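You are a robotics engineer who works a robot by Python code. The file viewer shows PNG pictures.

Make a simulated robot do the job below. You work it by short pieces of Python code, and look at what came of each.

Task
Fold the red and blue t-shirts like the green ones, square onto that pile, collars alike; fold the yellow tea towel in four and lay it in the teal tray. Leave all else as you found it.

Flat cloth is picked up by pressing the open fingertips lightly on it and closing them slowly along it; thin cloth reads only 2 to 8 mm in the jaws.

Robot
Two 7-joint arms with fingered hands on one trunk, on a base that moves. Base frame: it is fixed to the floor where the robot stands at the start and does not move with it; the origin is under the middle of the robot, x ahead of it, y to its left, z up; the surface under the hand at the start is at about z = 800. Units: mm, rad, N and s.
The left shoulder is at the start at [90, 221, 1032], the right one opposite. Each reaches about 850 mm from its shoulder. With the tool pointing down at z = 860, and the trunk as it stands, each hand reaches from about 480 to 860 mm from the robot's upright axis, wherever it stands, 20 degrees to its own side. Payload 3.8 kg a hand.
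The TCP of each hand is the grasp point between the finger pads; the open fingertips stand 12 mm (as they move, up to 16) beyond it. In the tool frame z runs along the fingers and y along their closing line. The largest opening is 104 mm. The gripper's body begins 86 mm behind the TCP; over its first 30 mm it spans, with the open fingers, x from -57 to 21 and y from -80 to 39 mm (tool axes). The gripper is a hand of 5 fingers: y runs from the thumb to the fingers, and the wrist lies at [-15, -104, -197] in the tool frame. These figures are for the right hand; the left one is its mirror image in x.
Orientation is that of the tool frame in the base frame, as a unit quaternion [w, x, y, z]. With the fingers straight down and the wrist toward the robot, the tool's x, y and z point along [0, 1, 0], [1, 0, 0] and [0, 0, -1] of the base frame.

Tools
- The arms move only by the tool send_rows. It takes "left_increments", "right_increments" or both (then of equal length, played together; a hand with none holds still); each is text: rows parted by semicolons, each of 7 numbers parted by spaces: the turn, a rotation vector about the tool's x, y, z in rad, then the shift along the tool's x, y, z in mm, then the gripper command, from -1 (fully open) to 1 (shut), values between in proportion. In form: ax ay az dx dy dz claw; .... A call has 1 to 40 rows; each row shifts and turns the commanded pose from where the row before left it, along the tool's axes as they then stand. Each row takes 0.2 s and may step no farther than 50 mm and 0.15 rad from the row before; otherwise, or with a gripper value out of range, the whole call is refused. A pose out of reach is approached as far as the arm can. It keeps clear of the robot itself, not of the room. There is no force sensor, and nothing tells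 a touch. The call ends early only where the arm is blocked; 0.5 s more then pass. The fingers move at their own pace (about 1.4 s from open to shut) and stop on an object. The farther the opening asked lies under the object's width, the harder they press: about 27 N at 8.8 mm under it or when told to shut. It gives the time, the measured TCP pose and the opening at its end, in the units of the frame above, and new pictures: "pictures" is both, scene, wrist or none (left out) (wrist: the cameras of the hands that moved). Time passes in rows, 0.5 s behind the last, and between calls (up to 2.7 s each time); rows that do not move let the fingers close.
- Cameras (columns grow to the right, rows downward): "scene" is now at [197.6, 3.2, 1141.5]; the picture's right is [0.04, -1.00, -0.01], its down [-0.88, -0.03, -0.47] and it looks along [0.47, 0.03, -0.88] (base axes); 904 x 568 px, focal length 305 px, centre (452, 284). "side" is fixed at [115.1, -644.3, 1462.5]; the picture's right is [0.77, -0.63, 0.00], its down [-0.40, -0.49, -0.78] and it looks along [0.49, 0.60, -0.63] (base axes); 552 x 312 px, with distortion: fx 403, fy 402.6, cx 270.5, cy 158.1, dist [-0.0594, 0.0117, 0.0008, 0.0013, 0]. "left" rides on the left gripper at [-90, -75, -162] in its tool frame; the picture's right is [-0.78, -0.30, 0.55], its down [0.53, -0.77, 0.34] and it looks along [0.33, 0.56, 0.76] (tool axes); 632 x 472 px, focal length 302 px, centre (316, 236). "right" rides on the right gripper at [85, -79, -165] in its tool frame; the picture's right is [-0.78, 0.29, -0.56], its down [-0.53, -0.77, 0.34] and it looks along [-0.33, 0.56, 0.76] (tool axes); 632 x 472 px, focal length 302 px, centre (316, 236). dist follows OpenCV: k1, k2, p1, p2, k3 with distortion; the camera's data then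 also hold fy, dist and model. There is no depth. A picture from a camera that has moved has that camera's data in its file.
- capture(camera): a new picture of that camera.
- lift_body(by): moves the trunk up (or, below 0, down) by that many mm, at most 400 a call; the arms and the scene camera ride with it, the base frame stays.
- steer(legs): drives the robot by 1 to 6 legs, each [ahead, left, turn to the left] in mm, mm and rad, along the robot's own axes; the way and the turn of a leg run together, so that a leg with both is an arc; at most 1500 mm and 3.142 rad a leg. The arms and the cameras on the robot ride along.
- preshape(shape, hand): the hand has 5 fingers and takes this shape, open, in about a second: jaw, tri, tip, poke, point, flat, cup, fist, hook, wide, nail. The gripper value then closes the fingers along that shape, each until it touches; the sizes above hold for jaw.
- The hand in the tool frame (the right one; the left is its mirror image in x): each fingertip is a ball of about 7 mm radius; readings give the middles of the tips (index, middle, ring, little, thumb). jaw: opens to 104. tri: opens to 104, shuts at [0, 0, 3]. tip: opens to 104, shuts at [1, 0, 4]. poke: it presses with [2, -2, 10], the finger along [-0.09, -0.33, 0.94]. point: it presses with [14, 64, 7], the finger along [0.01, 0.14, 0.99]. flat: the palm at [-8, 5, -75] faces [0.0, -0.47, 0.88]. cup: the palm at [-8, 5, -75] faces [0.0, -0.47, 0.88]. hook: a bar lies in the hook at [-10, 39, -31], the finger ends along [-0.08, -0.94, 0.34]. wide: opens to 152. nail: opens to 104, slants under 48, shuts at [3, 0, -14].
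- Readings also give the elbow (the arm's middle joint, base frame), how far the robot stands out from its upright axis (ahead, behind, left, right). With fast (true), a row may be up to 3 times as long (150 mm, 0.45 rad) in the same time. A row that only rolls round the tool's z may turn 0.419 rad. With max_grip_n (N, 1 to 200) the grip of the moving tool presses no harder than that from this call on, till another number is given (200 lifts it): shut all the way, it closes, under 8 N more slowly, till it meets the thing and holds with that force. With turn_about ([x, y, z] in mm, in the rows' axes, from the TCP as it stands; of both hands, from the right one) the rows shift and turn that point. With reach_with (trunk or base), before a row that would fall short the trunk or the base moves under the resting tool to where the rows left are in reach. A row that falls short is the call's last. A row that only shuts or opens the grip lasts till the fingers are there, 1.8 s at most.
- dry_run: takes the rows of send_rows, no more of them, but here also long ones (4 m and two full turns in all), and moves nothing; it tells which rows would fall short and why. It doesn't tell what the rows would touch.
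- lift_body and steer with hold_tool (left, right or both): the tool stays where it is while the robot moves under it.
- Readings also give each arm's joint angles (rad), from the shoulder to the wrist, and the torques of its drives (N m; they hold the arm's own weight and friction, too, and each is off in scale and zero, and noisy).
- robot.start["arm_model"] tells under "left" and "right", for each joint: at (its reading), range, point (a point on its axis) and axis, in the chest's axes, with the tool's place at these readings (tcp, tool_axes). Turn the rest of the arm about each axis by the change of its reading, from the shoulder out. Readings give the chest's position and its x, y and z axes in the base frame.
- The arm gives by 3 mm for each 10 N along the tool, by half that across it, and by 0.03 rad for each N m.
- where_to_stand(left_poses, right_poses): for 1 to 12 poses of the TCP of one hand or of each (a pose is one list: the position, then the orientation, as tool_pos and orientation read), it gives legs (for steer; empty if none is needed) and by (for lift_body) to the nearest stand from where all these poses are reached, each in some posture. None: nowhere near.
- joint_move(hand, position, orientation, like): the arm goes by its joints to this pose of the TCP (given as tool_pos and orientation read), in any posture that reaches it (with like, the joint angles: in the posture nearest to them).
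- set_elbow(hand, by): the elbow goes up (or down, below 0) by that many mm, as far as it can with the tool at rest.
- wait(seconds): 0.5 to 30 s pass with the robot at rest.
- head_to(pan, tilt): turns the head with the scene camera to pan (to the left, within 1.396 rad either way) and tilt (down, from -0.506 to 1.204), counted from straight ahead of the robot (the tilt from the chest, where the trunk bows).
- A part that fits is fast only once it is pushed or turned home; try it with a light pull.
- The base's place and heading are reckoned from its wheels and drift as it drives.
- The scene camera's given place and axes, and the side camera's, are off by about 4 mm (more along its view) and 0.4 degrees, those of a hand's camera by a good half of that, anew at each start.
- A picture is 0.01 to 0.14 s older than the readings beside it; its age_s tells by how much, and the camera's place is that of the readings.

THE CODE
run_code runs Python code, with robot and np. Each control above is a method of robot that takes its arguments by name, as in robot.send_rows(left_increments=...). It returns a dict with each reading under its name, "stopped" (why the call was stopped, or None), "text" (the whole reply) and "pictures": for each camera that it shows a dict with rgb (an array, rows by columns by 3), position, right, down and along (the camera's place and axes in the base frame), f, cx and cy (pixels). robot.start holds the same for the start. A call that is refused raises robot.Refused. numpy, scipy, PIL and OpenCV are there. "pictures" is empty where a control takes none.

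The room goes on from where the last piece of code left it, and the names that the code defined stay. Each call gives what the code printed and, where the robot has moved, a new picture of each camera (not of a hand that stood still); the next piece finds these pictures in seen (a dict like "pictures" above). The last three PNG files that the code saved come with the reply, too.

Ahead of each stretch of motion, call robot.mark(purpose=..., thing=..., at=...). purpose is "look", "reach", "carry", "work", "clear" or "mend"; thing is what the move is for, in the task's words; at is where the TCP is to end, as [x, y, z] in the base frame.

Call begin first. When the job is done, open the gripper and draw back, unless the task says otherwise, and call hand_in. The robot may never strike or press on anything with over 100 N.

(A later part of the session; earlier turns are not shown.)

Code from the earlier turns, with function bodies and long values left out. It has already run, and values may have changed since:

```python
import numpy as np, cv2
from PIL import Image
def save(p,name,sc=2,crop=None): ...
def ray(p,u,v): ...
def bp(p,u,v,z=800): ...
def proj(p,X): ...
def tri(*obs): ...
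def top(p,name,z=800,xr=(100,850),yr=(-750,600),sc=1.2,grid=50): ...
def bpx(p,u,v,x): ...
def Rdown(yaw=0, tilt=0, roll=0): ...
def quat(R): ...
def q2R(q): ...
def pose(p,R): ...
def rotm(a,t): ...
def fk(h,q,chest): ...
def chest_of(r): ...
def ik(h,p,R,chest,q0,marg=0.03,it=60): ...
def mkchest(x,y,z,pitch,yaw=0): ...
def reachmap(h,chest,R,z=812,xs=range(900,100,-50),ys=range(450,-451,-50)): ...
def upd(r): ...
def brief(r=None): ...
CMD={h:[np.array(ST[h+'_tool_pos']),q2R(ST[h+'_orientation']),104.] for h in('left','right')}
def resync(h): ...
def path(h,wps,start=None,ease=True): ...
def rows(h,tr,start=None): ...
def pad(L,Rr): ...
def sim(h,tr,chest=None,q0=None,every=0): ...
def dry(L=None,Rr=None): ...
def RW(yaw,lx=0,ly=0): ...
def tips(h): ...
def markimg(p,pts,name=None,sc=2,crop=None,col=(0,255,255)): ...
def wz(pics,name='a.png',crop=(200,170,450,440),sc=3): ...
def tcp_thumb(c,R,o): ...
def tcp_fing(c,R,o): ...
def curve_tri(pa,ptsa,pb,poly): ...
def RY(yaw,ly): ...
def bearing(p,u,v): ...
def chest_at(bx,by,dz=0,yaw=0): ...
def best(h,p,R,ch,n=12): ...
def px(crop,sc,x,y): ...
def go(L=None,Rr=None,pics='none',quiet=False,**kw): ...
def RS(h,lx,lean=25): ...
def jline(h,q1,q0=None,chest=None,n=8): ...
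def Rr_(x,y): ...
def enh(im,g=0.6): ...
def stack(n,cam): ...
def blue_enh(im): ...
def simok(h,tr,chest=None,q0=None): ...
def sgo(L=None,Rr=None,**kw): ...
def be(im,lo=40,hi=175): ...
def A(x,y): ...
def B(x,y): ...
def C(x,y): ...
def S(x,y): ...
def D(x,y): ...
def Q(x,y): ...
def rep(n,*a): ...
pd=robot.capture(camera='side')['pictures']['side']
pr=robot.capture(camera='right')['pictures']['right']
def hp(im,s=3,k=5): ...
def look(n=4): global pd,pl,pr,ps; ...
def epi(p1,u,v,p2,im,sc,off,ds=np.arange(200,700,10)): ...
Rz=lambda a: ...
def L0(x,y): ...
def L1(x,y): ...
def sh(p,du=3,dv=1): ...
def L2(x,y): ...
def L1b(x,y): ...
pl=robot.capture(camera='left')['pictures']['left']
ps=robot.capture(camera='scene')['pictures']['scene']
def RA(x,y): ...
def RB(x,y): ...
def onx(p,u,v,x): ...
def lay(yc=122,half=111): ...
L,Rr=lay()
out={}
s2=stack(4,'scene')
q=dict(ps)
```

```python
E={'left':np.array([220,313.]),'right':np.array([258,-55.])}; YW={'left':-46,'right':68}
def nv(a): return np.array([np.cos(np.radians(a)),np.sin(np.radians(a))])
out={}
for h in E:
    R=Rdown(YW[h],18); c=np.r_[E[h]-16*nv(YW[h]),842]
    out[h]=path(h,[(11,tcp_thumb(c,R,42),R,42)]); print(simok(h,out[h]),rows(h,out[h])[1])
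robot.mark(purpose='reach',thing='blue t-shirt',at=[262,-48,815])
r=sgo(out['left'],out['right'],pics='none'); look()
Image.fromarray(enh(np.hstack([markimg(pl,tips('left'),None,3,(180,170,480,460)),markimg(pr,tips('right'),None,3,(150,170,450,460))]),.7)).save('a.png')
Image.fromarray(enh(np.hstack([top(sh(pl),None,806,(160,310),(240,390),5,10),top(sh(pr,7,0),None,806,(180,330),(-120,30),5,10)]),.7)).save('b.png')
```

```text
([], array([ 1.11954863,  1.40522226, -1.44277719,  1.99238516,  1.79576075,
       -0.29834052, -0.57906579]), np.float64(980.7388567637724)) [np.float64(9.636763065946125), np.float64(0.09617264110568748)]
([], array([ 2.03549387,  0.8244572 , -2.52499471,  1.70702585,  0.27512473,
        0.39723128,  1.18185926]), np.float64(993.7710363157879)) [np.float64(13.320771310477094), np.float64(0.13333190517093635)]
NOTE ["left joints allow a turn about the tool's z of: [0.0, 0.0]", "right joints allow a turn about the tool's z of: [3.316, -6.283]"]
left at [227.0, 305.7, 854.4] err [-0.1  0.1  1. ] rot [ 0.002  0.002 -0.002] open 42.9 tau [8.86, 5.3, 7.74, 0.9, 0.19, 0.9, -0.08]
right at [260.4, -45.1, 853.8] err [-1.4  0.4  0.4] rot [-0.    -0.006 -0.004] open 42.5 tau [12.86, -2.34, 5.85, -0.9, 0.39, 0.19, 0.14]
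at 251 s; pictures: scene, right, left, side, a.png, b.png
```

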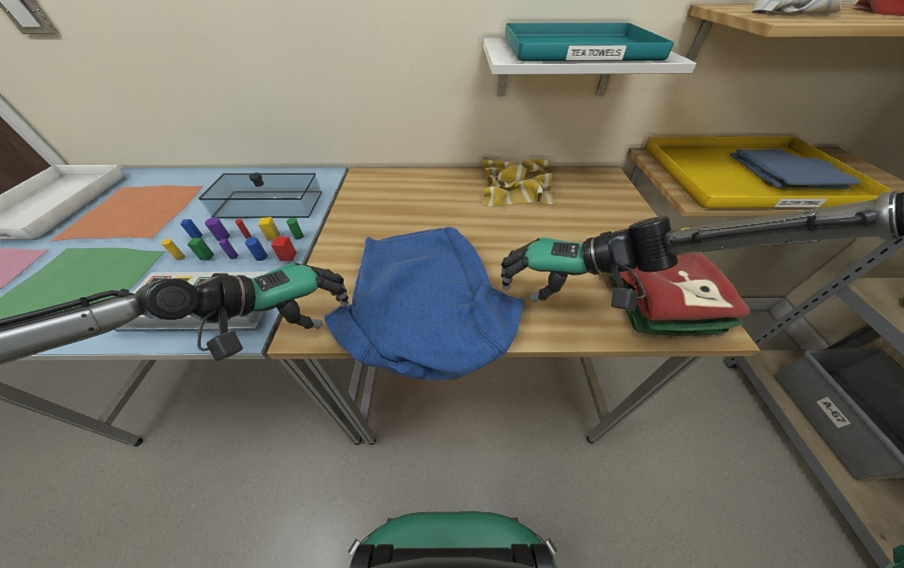

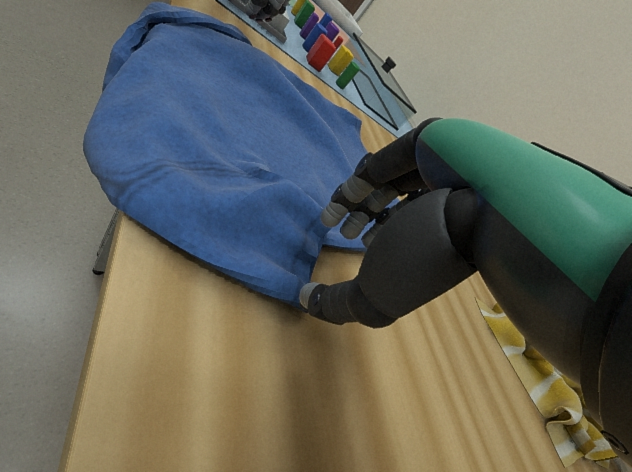

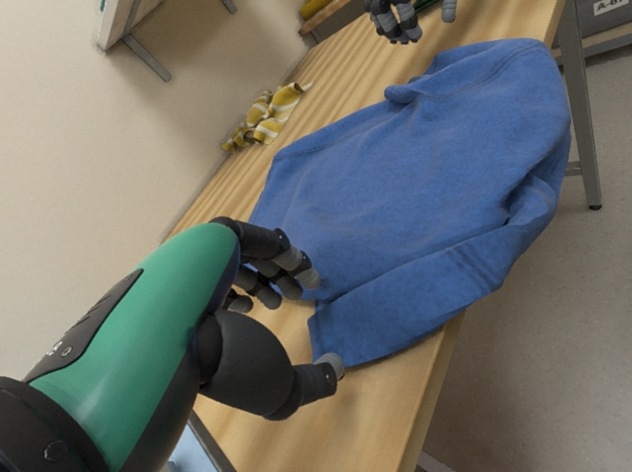

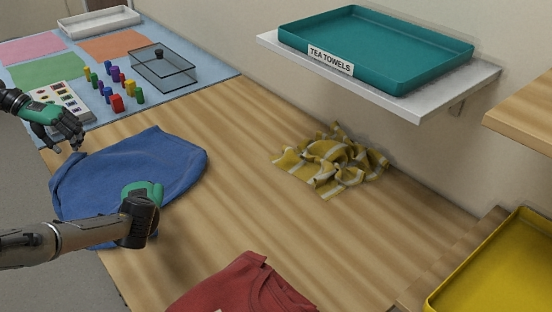

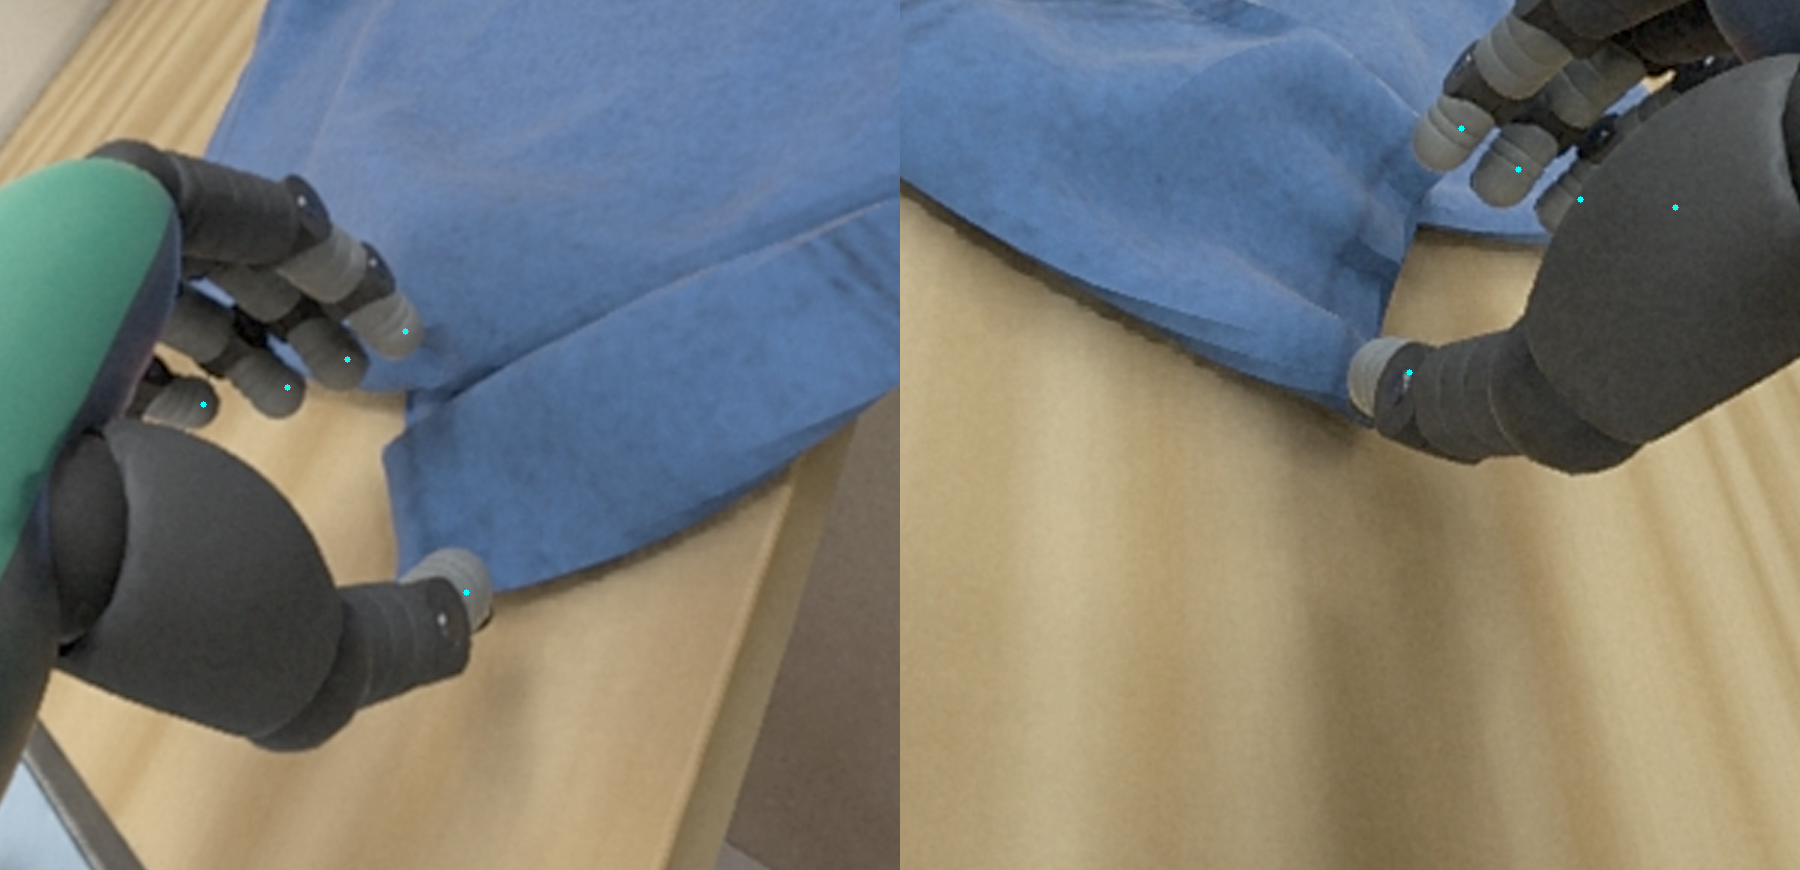

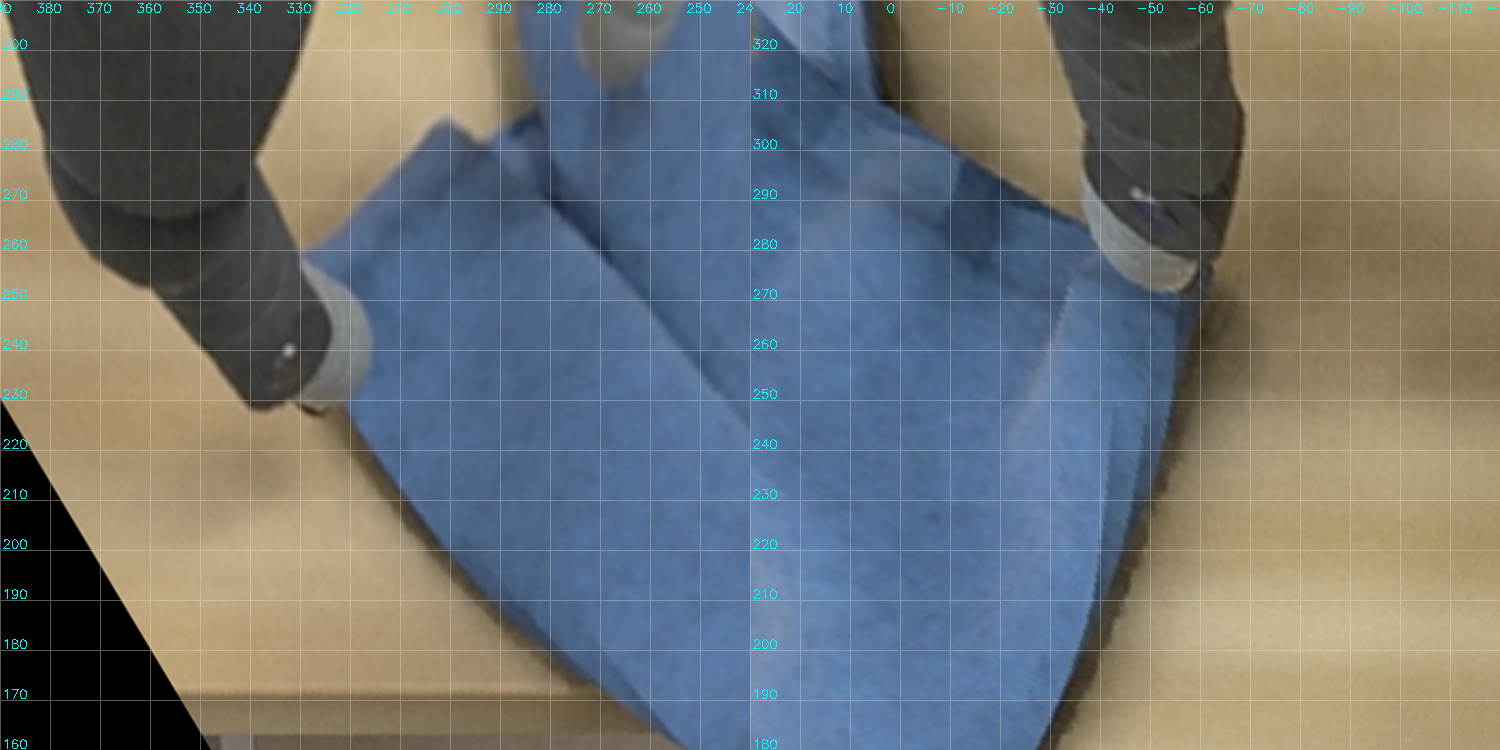

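```python
brief()
E={'left':np.array([220,314.]),'right':np.array([255,-55.])}
grab={}
for h in E:
    R=Rdown(YW[h],18); n=nv(YW[h])
    tr=path(h,[(3,tcp_thumb(np.r_[E[h]-15*n,810],R,42),R,42)])
    for k,oo in enumerate([38,33,27,21,15,9,4,0]):
        tr.append([tcp_thumb(np.r_[E[h]+(-15+24*(k+1)/8)*n,809.5],R,oo),R,oo])
    tr+=[tr[-1]]*2; grab[h]=tr
lift={}
for h,sg in(('left',1),('right',-1)):
    y=lambda d:125+sg*d
    lift[h]=path(h,[(5,(240,y(200),880),Rdown(-sg*(36 if sg>0 else 45),22),0),(6,(310,y(212),1030),Rdown(-sg*22,30),0),(9,(420,y(212),1300),RW(-sg*10,40,-sg*15),0)],start=grab[h][-1])
    print(rows(h,grab[h]+lift[h])[1]); sim(h,grab[h]+lift[h],every=4)
dry(grab['left']+lift['left'],grab['right']+lift['right'])
```

```text
t 251.4 stopped None base [-246.4, 82.6, 0.002] chest [-243.1, 83.7, 1172.8] [0.993, -0.0004, -0.118]
left [227.0, 305.7, 854.4] [0.144, 0.916, 0.369, 0.058] open 42.9 elb [-134.9, 588.1, 1134.0] q [1.199, 1.408, -1.525, 1.995, 1.813, -0.291, -0.588] tau [8.86, 5.3, 7.74, 0.9, 0.19, 0.9, -0.08]
right [260.4, -45.1, 853.8] [0.033, 0.19, 0.969, 0.154] open 42.5 elb [3.9, -337.9, 1222.9] q [2.059, 0.81, -2.559, 1.719, 0.353, 0.393, 1.117] tau [12.86, -2.34, 5.85, -0.9, 0.39, 0.19, 0.14]
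[np.float64(34.9721195634198), np.float64(0.04687554524457151)]
0 [227. 306. 844.] [ 1.18  1.39 -1.53  1.97  1.83 -0.27 -0.62] elb [-132.  587. 1130.] wr [127. 431. 999.]
4 [229. 305. 819.] [ 1.13  1.35 -1.54  1.92  1.89 -0.23 -0.71] elb [-124.  583. 1120.] wr [128. 430. 975.]
8 [229. 304. 816.] [ 1.12  1.34 -1.54  1.91  1.9  -0.22 -0.72] elb [-123.  583. 1118.] wr [129. 430. 971.]
12 [231. 303. 814.] [ 1.12  1.34 -1.54  1.91  1.89 -0.22 -0.72] elb [-121.  582. 1117.] wr [130. 429. 970.]
16 [237. 322. 863.] [ 1.24  1.45 -1.59  2.03  1.48 -0.17 -0.19] elb [-147.  591. 1140.] wr [ 113.  438. 1010.]
20 [268. 333. 947.] [ 1.31  1.51 -1.46  2.11  1.03 -0.28  0.42] elb [-159.  595. 1154.] wr [ 118.  433. 1079.]
24 [ 322.  337. 1057.] [ 1.46  1.43 -1.32  2.06  1.04 -0.48  0.57] elb [-134.  590. 1160.] wr [ 149.  422. 1171.]
28 [ 370.  337. 1173.] [ 1.63  1.26 -1.21  1.86  1.22 -0.63  0.47] elb [ -89.  575. 1172.] wr [ 186.  422. 1268.]
32 [ 420.  337. 1300.] [ 1.82  1.01 -1.13  1.52  1.3  -0.77  0.36] elb [ -29.  538. 1203.] wr [ 226.  420. 1375.]
left sim bad [] min elbow z 1117 q end [ 1.82  1.01 -1.13  1.52  1.3  -0.77  0.36]
[np.float64(34.97211956341981), np.float64(0.0814741340360669)]
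0 [261. -45. 844.] [ 2.02  0.81 -2.53  1.69  0.34  0.4   1.12] elb [   7. -337. 1214.] wr [ 215. -199.  999.]
4 [260. -43. 819.] [ 1.92  0.8  -2.49  1.65  0.35  0.39  1.06] elb [  11. -335. 1195.] wr [ 214. -197.  975.]
8 [260. -42. 816.] [ 1.91  0.8  -2.48  1.65  0.35  0.39  1.06] elb [  12. -334. 1192.] wr [ 214. -197.  971.]
12 [261. -41. 814.] [ 1.9   0.8  -2.47  1.64  0.35  0.39  1.05] elb [  14. -333. 1191.] wr [ 215. -195.  970.]
16 [240. -71. 863.] [ 1.99  1.14 -2.41  1.99  0.41  0.02  1.02] elb [ -63. -394. 1189.] wr [ 142. -209. 1010.]
20 [266. -83. 947.] [ 2.04  1.29 -2.24  2.17  0.45 -0.3   1.12] elb [-100. -411. 1187.] wr [ 123. -195. 1079.]
24 [ 322.  -87. 1057.] [ 2.19  1.2  -2.11  2.13  0.62 -0.52  1.21] elb [ -83. -401. 1217.] wr [ 149. -172. 1171.]
28 [ 370.  -87. 1173.] [ 2.37  1.07 -2.07  1.92  0.94 -0.5   1.07] elb [ -68. -381. 1260.] wr [ 186. -172. 1268.]
32 [ 420.  -87. 1300.] [ 2.47  0.86 -2.02  1.58  1.31 -0.48  0.84] elb [ -46. -342. 1307.] wr [ 226. -170. 1375.]
right sim bad [] min elbow z 1183 q end [ 2.47  0.86 -2.02  1.58  1.31 -0.48  0.84]
left 33 max step [34.972  0.047]
right 33 max step [34.972  0.081]
every row is in reach
left fingertips at the last pose, as now bent (base frame): [[440.0, 326.0, 1318.0], [446.0, 342.0, 1317.0], [448.0, 358.0, 1319.0], [447.0, 376.0, 1327.0], [400.0, 342.0, 1280.0]]
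right fingertips at the last pose, as now bent (base frame): [[438.0, -76.0, 1317.0], [444.0, -92.0, 1317.0], [448.0, -108.0, 1318.0], [446.0, -125.0, 1328.0], [399.0, -91.0, 1280.0]]
at 251 s; pictures: scene, side
```

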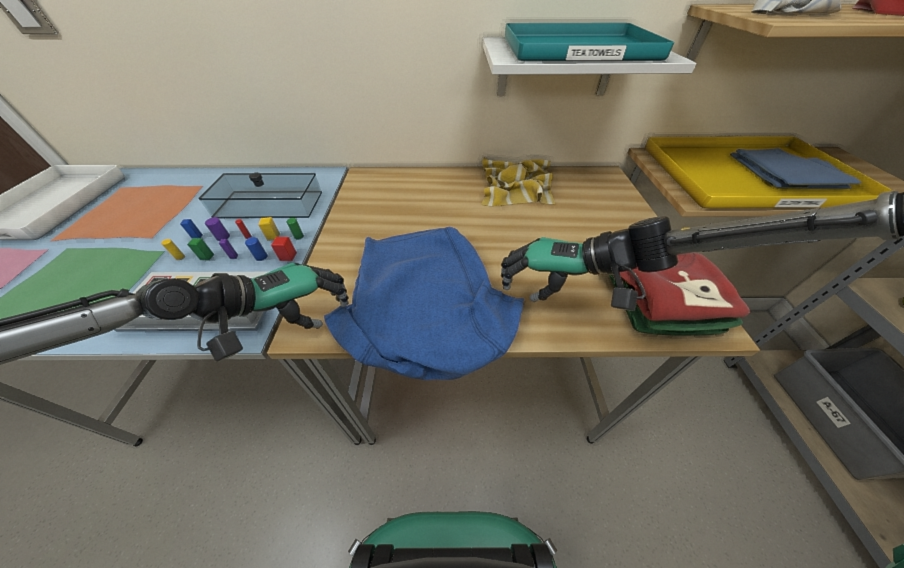

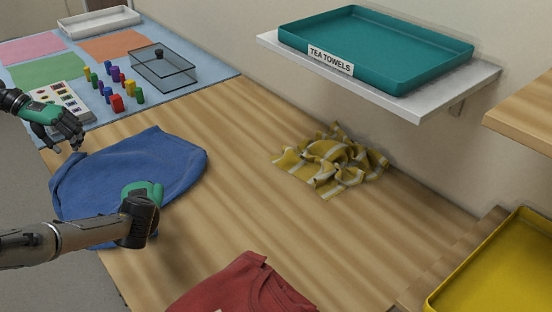

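```python
r=sgo(grab['left'],grab['right'],pics='none',max_grip_n=14); look()
Image.fromarray(enh(np.hstack([markimg(pl,[],None,3,(180,170,480,460)),markimg(pr,[],None,3,(150,130,450,420))]),.7)).save('a.png')
print(tips('left').round(),tips('right').round())
```

```text
NOTE ["left joints allow a turn about the tool's z of: [0.0, 0.0]", "right joints allow a turn about the tool's z of: [3.316, -5.061]"]
left at [230.1, 303.0, 816.4] err [-0.5  0.   2. ] rot [0.002 0.    0.   ] open 8.9 tau [8.0, 5.82, 6.19, 0.43, 0.03, 0.64, 0.01]
right at [260.0, -40.1, 815.3] err [-0.7  0.7  0.9] rot [-0.    -0.008 -0.004] open 9.6 tau [12.33, -0.57, 6.36, -0.35, 0.33, 0.18, 0.15]
[[234. 291. 817.]
 [244. 304. 818.]
 [254. 316. 819.]
 [264. 329. 831.]
 [227. 305. 816.]] [[259. -29. 815.]
 [274. -34. 816.]
 [287. -44. 817.]
 [301. -51. 829.]
 [258. -44. 813.]]
at 257 s; pictures: scene, right, left, side, a.png
```

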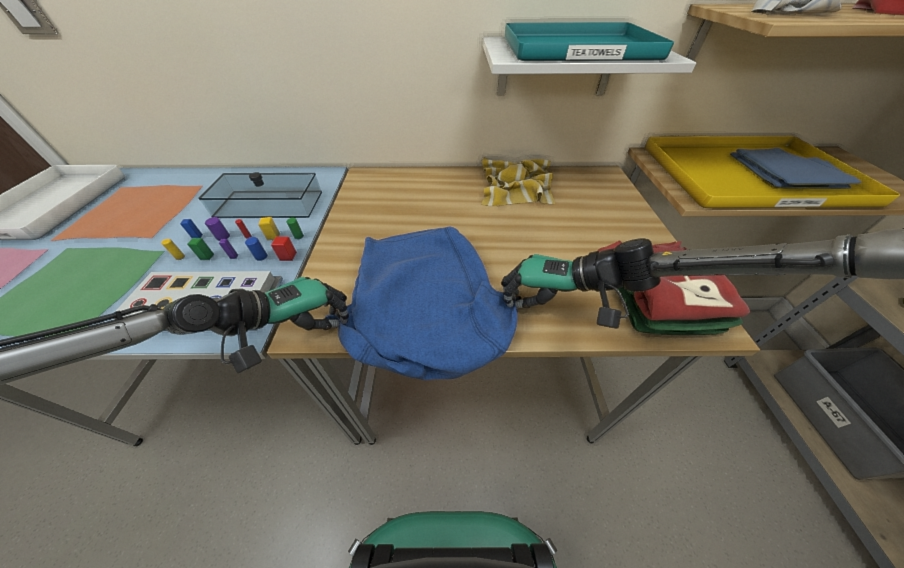

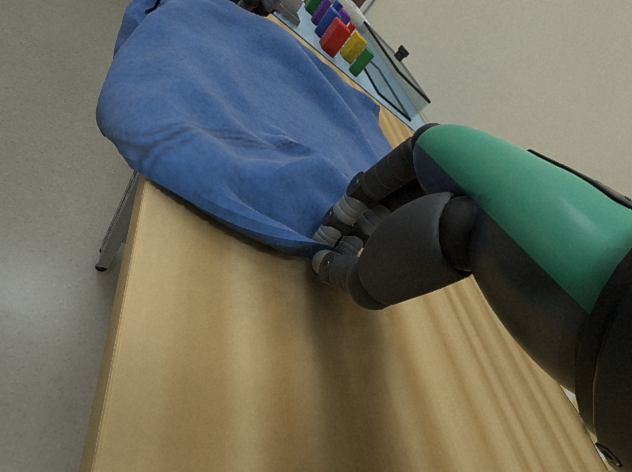

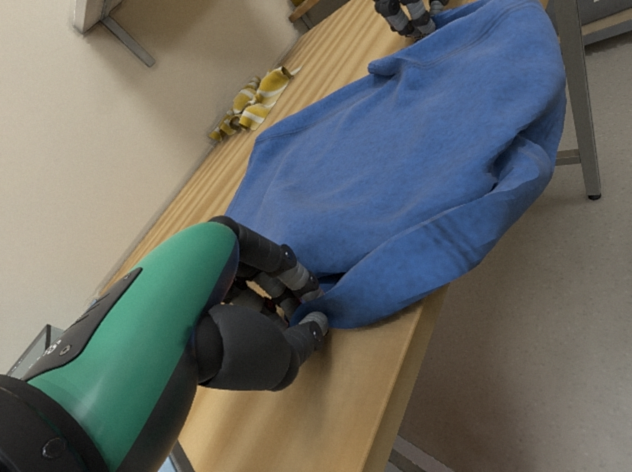

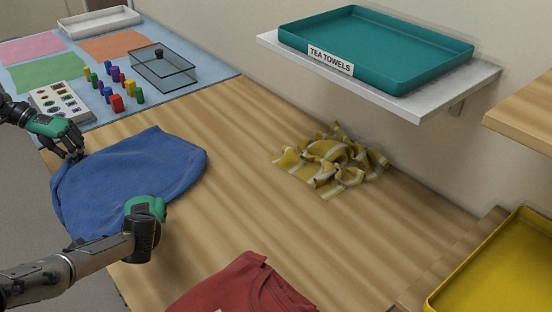

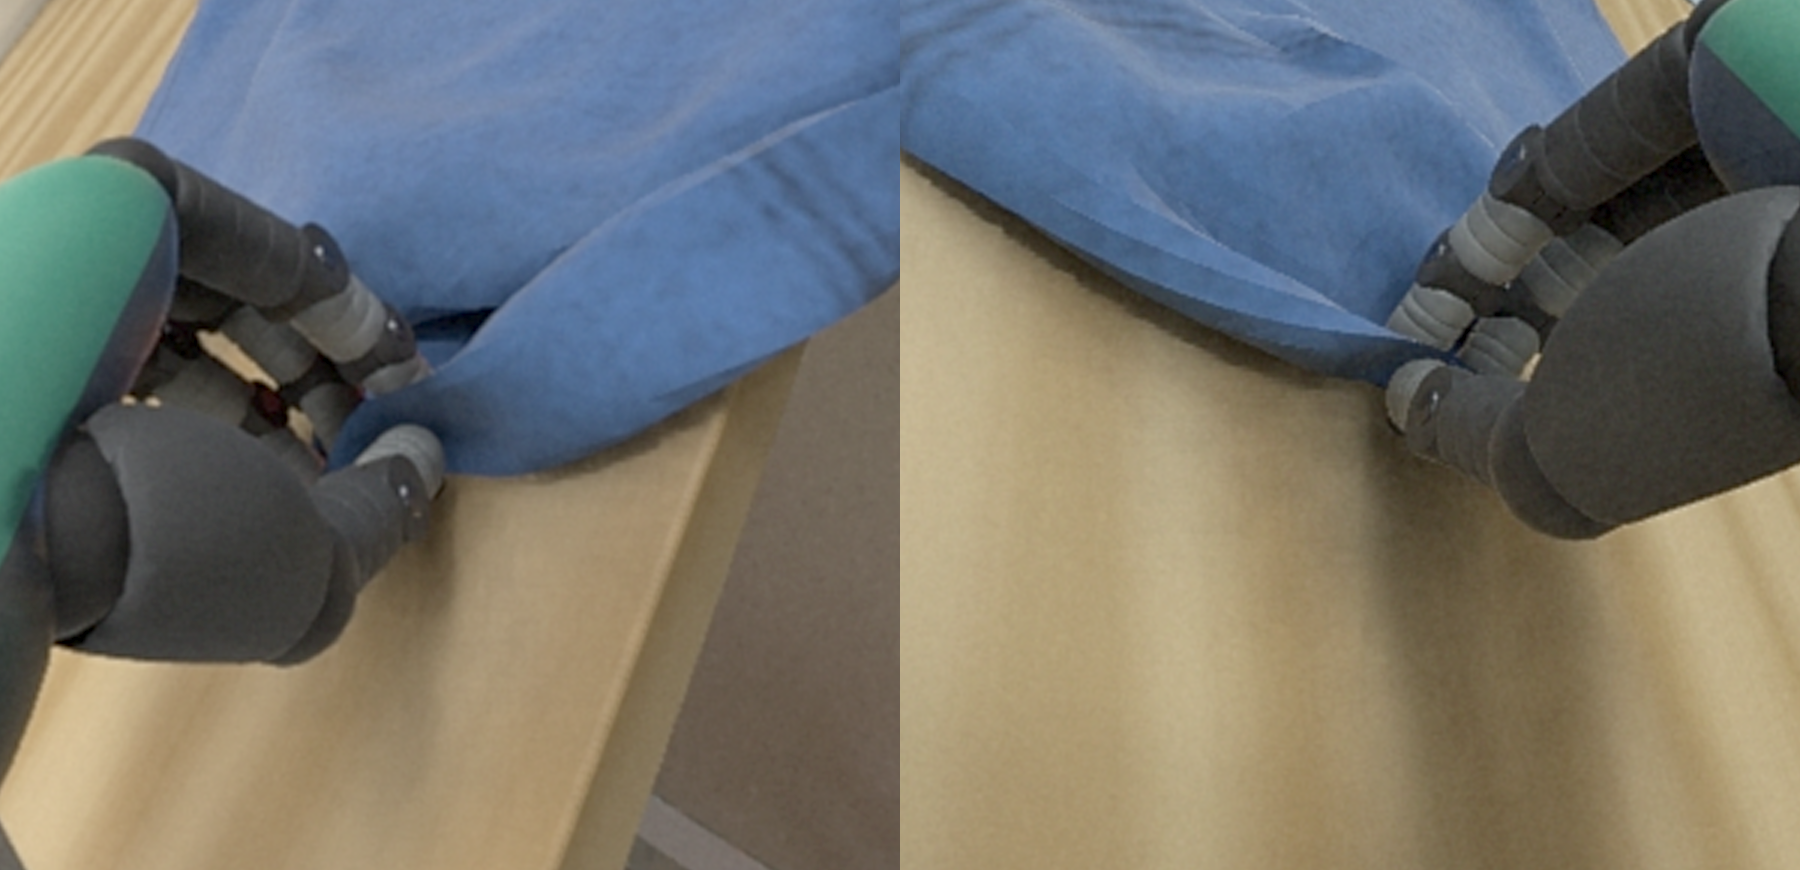

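```python
robot.mark(purpose='work',thing='blue t-shirt',at=[420,-87,1300])
r=sgo(lift['left'],lift['right'],pics='none'); look()
save(enh(ps['rgb'],.7),'a.png',3.5,(200,0,650,260))
```

```text
NOTE ["left joints allow a turn about the tool's z of: [1.396, -2.269]", "right joints allow a turn about the tool's z of: [2.269, 0.0]"]
left at [418.7, 337.7, 1301.1] err [-1.3  0.7  1.1] rot [-0.002 -0.001  0.001] open 3.7 tau [13.31, 1.11, 8.29, -0.7, -0.27, 1.43, 0.02]
right at [418.6, -86.6, 1301.4] err [-1.4  0.4  1.4] rot [-0.001 -0.002 -0.002] open 9.2 tau [12.31, -3.32, 6.97, -2.48, -0.48, 0.7, 0.21]
at 262 s; pictures: scene, right, left, side, a.png
```

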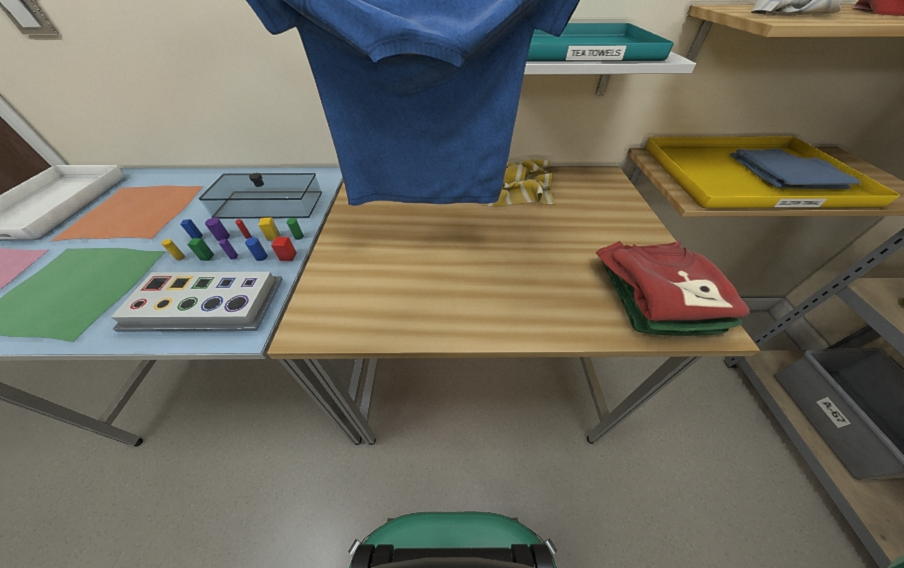

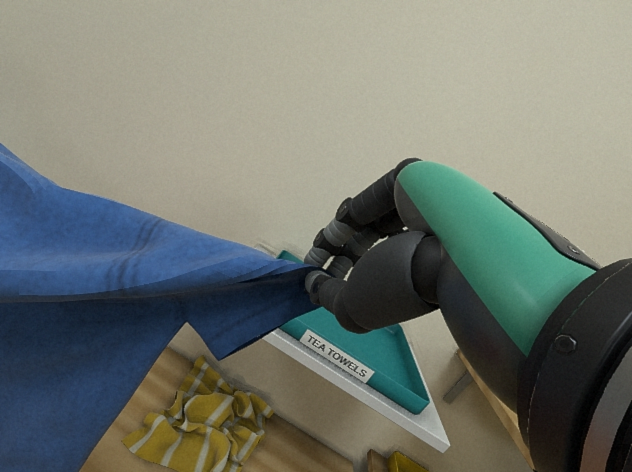

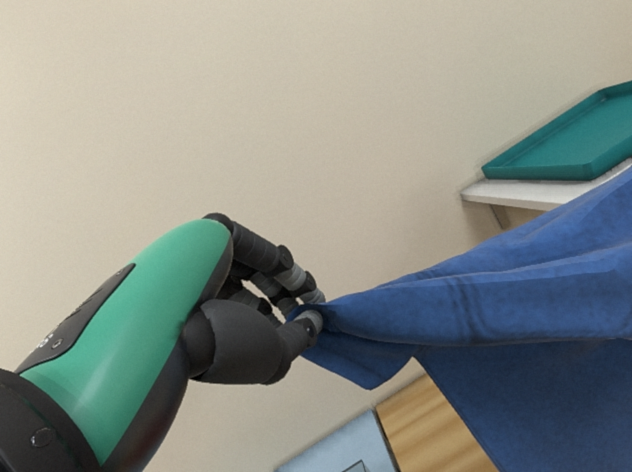

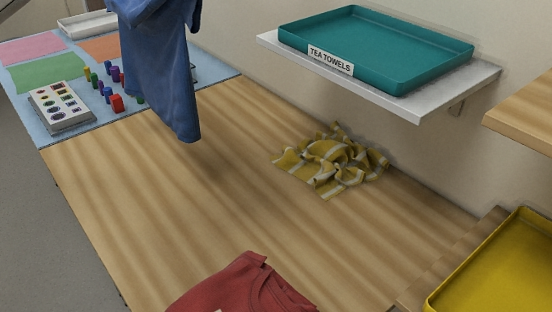

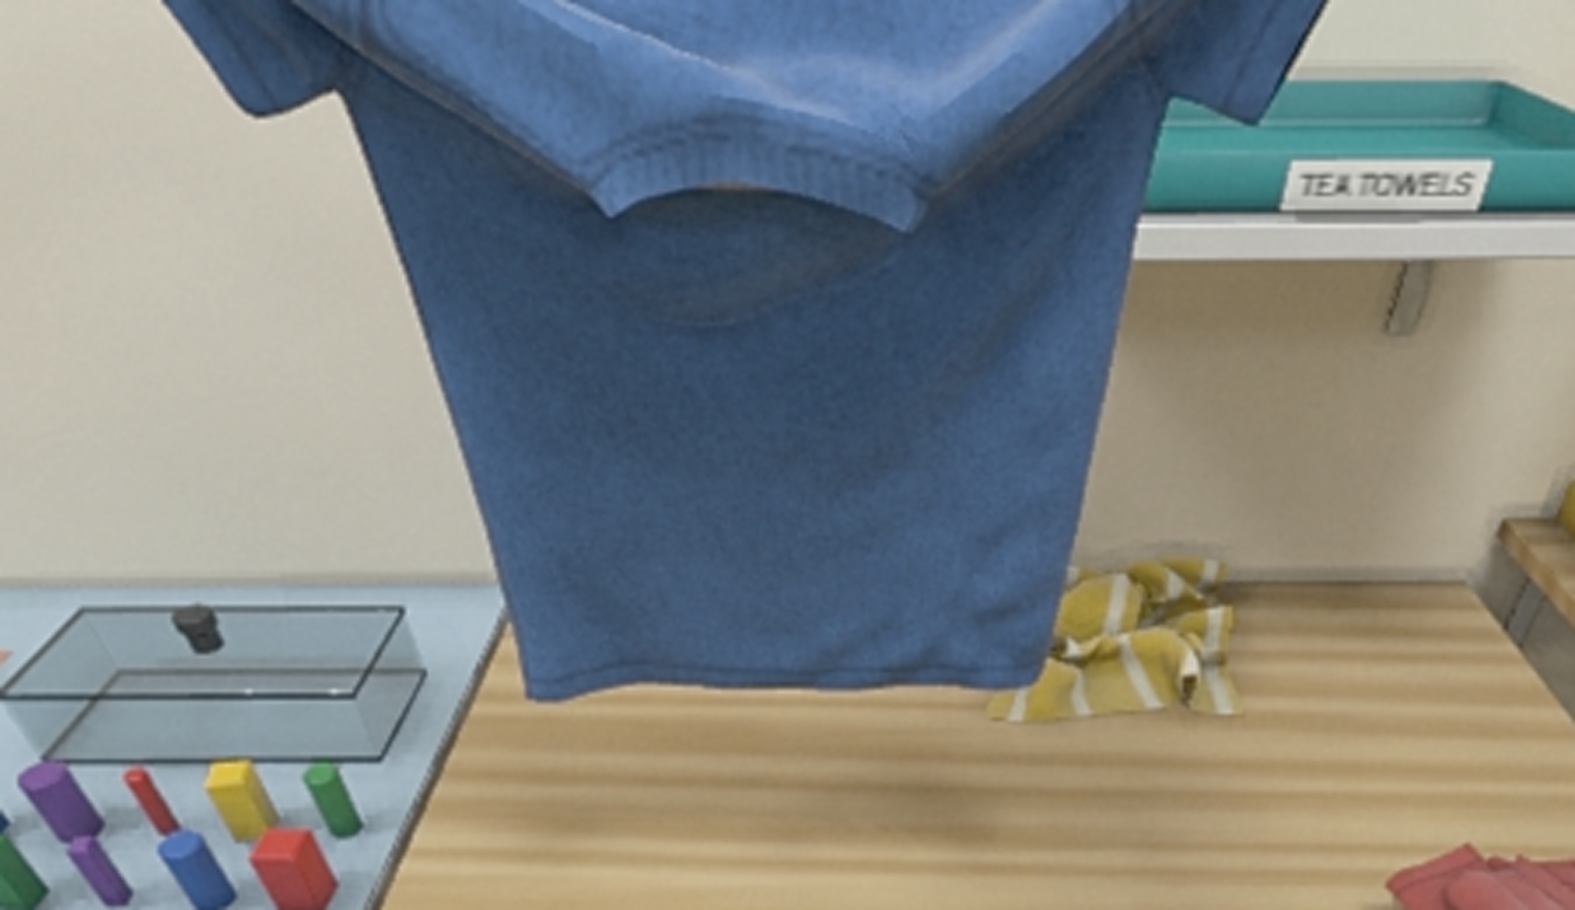

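```python
save(enh(stack(2,'side'),.7),'b.png',7,(90,0,230,150))
print('hem R',tri((ps,494,203),(pd,190,142)))
print('neck R',tri((ps,459.5,66),(pd,133,28)))
print('sleeve R',tri((ps,558,35),(pr,219+7,360)), 'armpit R',tri((ps,534,28),(pr,187+7,322)))
print('sleeve L',tri((ps,274,33),(pl,368+3,389)), 'armpit L',tri((ps,297,26),(pl,412+3,355)))
for n,(u,v) in dict(hemL=(352,205),neckL=(374.5,61.5)).items(): print(n,[onx(ps,u,v,x).round().tolist() for x in (340,360,400,420)])
```

```text
hem R (array([419.3,  -2.1, 950.6]), [array([0.1, 0.4]), array([ 0. , -0.3])])
neck R (array([ 375.3,   72.7, 1190.4]), [array([0.2, 0.8]), array([-0.1, -0.5])])
sleeve R (array([ 410.5,  -62. , 1217.1]), [array([1.6, 1. ]), array([-1.7, -3.5])]) armpit R (array([ 418.3,  -29.7, 1222.9]), [array([1.5, 1.4]), array([-1.3, -3.6])])
sleeve L (array([ 440.1,  335.5, 1215.4]), [array([-0.6,  0.3]), array([ 0.5, -1.2])]) armpit L (array([ 432. ,  295.1, 1225. ]), [array([ 0.5, -0.5]), array([-0.3,  1.2])])
hemL [[340.0, 255.0, 1000.0], [360.0, 263.0, 986.0], [400.0, 278.0, 960.0], [420.0, 286.0, 946.0]]
neckL [[340.0, 178.0, 1204.0], [360.0, 182.0, 1200.0], [400.0, 190.0, 1191.0], [420.0, 195.0, 1187.0]]
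at 263 s; pictures: b.png
```

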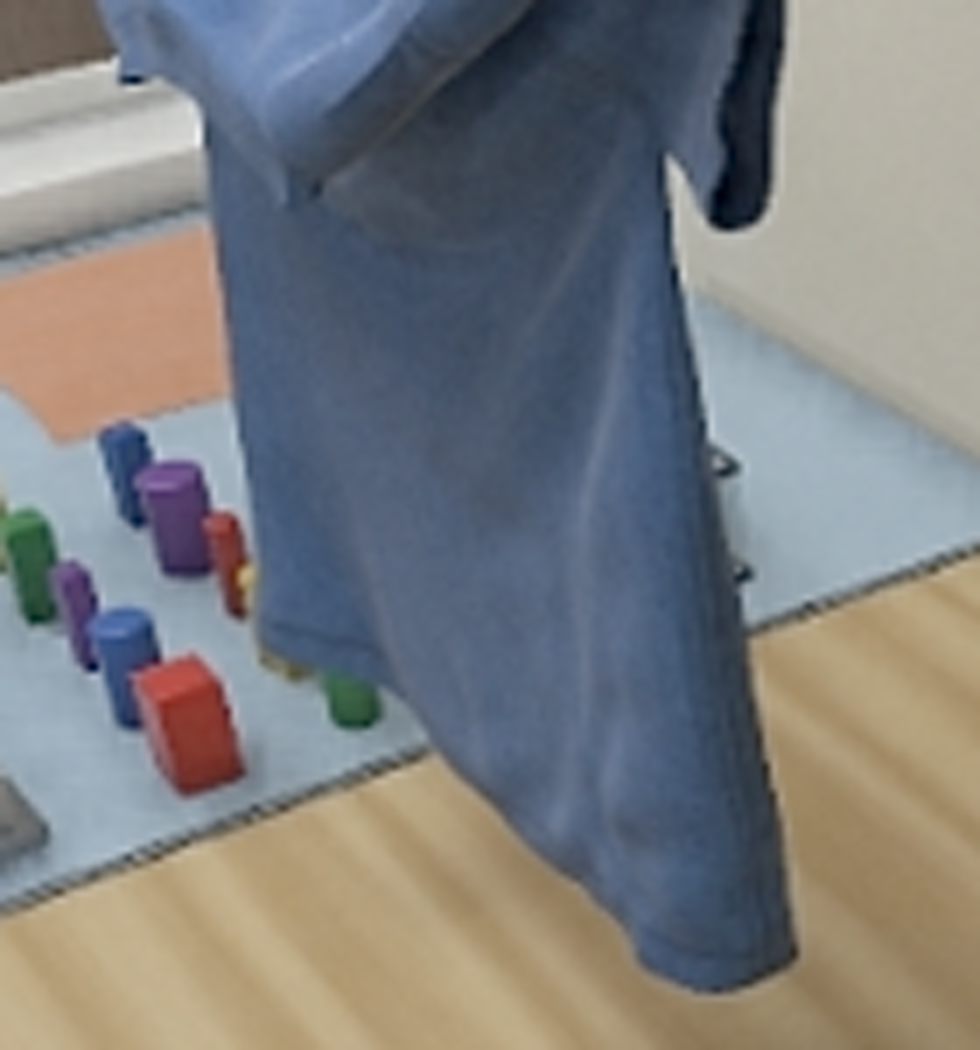

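```python
W=[(5,(525,1215),212,10,38,15),(3,(550,1165),212,10,36,15),(2,(530,1122),212,10,36,15),(5,(425,1022),213,12,36,12),(5,(315,938),215,15,36,10),(4,(236,893),217,18,36,8),(4,(212,822),218,20,32,5)]
out={}
for h,sg in(('left',1),('right',-1)):
    out[h]=path(h,[(n,(x,125+sg*d,z),RW(-sg*yw,t,-sg*ly),0) for n,(x,z),d,yw,t,ly in W]); sim(h,out[h],every=6)
dry(out['left'],out['right'])
```

```text
0 [ 448.  337. 1283.] [ 1.76  0.94 -1.1   1.42  1.29 -0.74  0.3 ] elb [ -11.  525. 1195.] wr [ 254.  420. 1359.]
6 [ 546.  337. 1183.] [ 1.65  0.65 -1.11  0.93  1.45 -0.58 -0.07] elb [  45.  462. 1172.] wr [ 357.  420. 1269.]
12 [ 471.  337. 1060.] [ 1.37  0.98 -1.18  1.48  1.03 -0.39  0.44] elb [ -24.  533. 1122.] wr [ 283.  417. 1151.]
18 [336. 340. 952.] [ 0.71  1.3  -0.86  1.99  0.16 -0.34  1.16] elb [-132.  581. 1097.] wr [ 148.  415. 1046.]
24 [227. 342. 878.] [ 0.05  1.54 -0.58  2.23 -0.73 -0.47  1.94] elb [-180.  596. 1141.] wr [ 41. 414. 979.]
left sim bad [] min elbow z 1097 q end [ 0.02  1.42 -0.64  2.16 -0.76 -0.46  1.82]
0 [ 448.  -87. 1283.] [ 2.38  0.82 -1.99  1.49  1.32 -0.44  0.8 ] elb [ -26. -331. 1300.] wr [ 254. -170. 1359.]
6 [ 546.  -87. 1183.] [ 2.05  0.57 -1.94  1.02  1.64 -0.28  0.39] elb [  44. -271. 1252.] wr [ 357. -170. 1269.]
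12 [ 471.  -87. 1060.] [ 1.78  0.87 -1.75  1.54  0.53 -0.37  1.24] elb [   6. -342. 1183.] wr [ 282. -167. 1151.]
18 [336. -90. 952.] [ 1.39  1.18 -1.61  2.05 -0.1  -0.58  1.56] elb [ -72. -396. 1127.] wr [ 148. -165. 1046.]
24 [227. -92. 878.] [ 1.14  1.34 -1.69  2.29 -0.52 -0.72  1.72] elb [-123. -415. 1116.] wr [  41. -164.  979.]
right sim bad [] min elbow z 1098 q end [ 1.07  1.27 -1.74  2.22 -0.6  -0.76  1.74]
left 28 max step [3.2487e+01 2.3000e-02]
right 28 max step [3.2487e+01 2.3000e-02]
every row is in reach
left fingertips at the last pose, as now bent (base frame): [[218.0, 333.0, 824.0], [223.0, 351.0, 826.0], [224.0, 367.0, 828.0], [224.0, 382.0, 841.0], [209.0, 345.0, 820.0]]
right fingertips at the last pose, as now bent (base frame): [[219.0, -83.0, 825.0], [224.0, -99.0, 828.0], [226.0, -115.0, 830.0], [226.0, -129.0, 843.0], [208.0, -93.0, 821.0]]
at 263 s; pictures: scene, side
```

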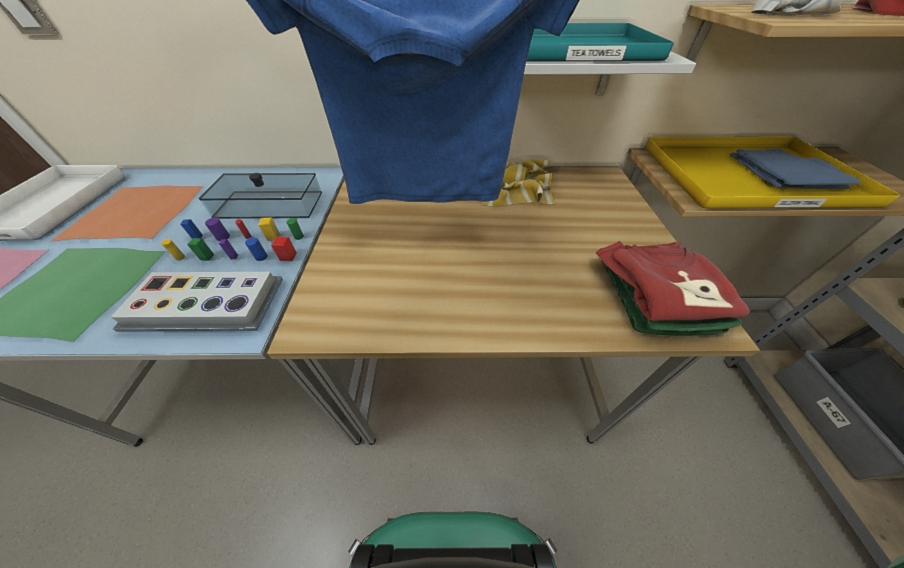

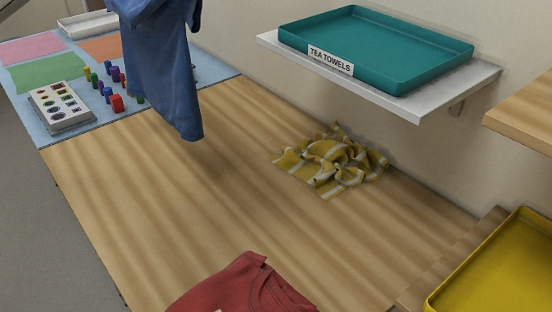

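```python
robot.mark(purpose='work',thing='blue t-shirt',at=[212,-93,822])
r=sgo(out['left'][:21],out['right'][:21],pics='none'); look()
save(enh(ps['rgb'],.7),'a.png',4,(270,190,620,400)); save(enh(pd['rgb'],.7),'b.png',5,(0,80,280,280))
```

```text
NOTE ["left joints allow a turn about the tool's z of: [0.349, -2.618]", "right joints allow a turn about the tool's z of: [2.269, -5.236]"]
left at [292.8, 339.8, 927.0] err [ 0.1 -0.7  1. ] rot [-0.005 -0.004 -0.002] open 3.7 tau [8.23, 9.86, 8.47, 1.42, -0.28, 0.38, -0.03]
right at [292.0, -89.6, 927.5] err [-0.7  0.9  1.5] rot [ 0.002 -0.003 -0.002] open 9.2 tau [9.35, 3.05, 6.71, 1.36, -0.59, -0.14, 0.14]
at 268 s; pictures: scene, right, left, side, a.png, b.png
```

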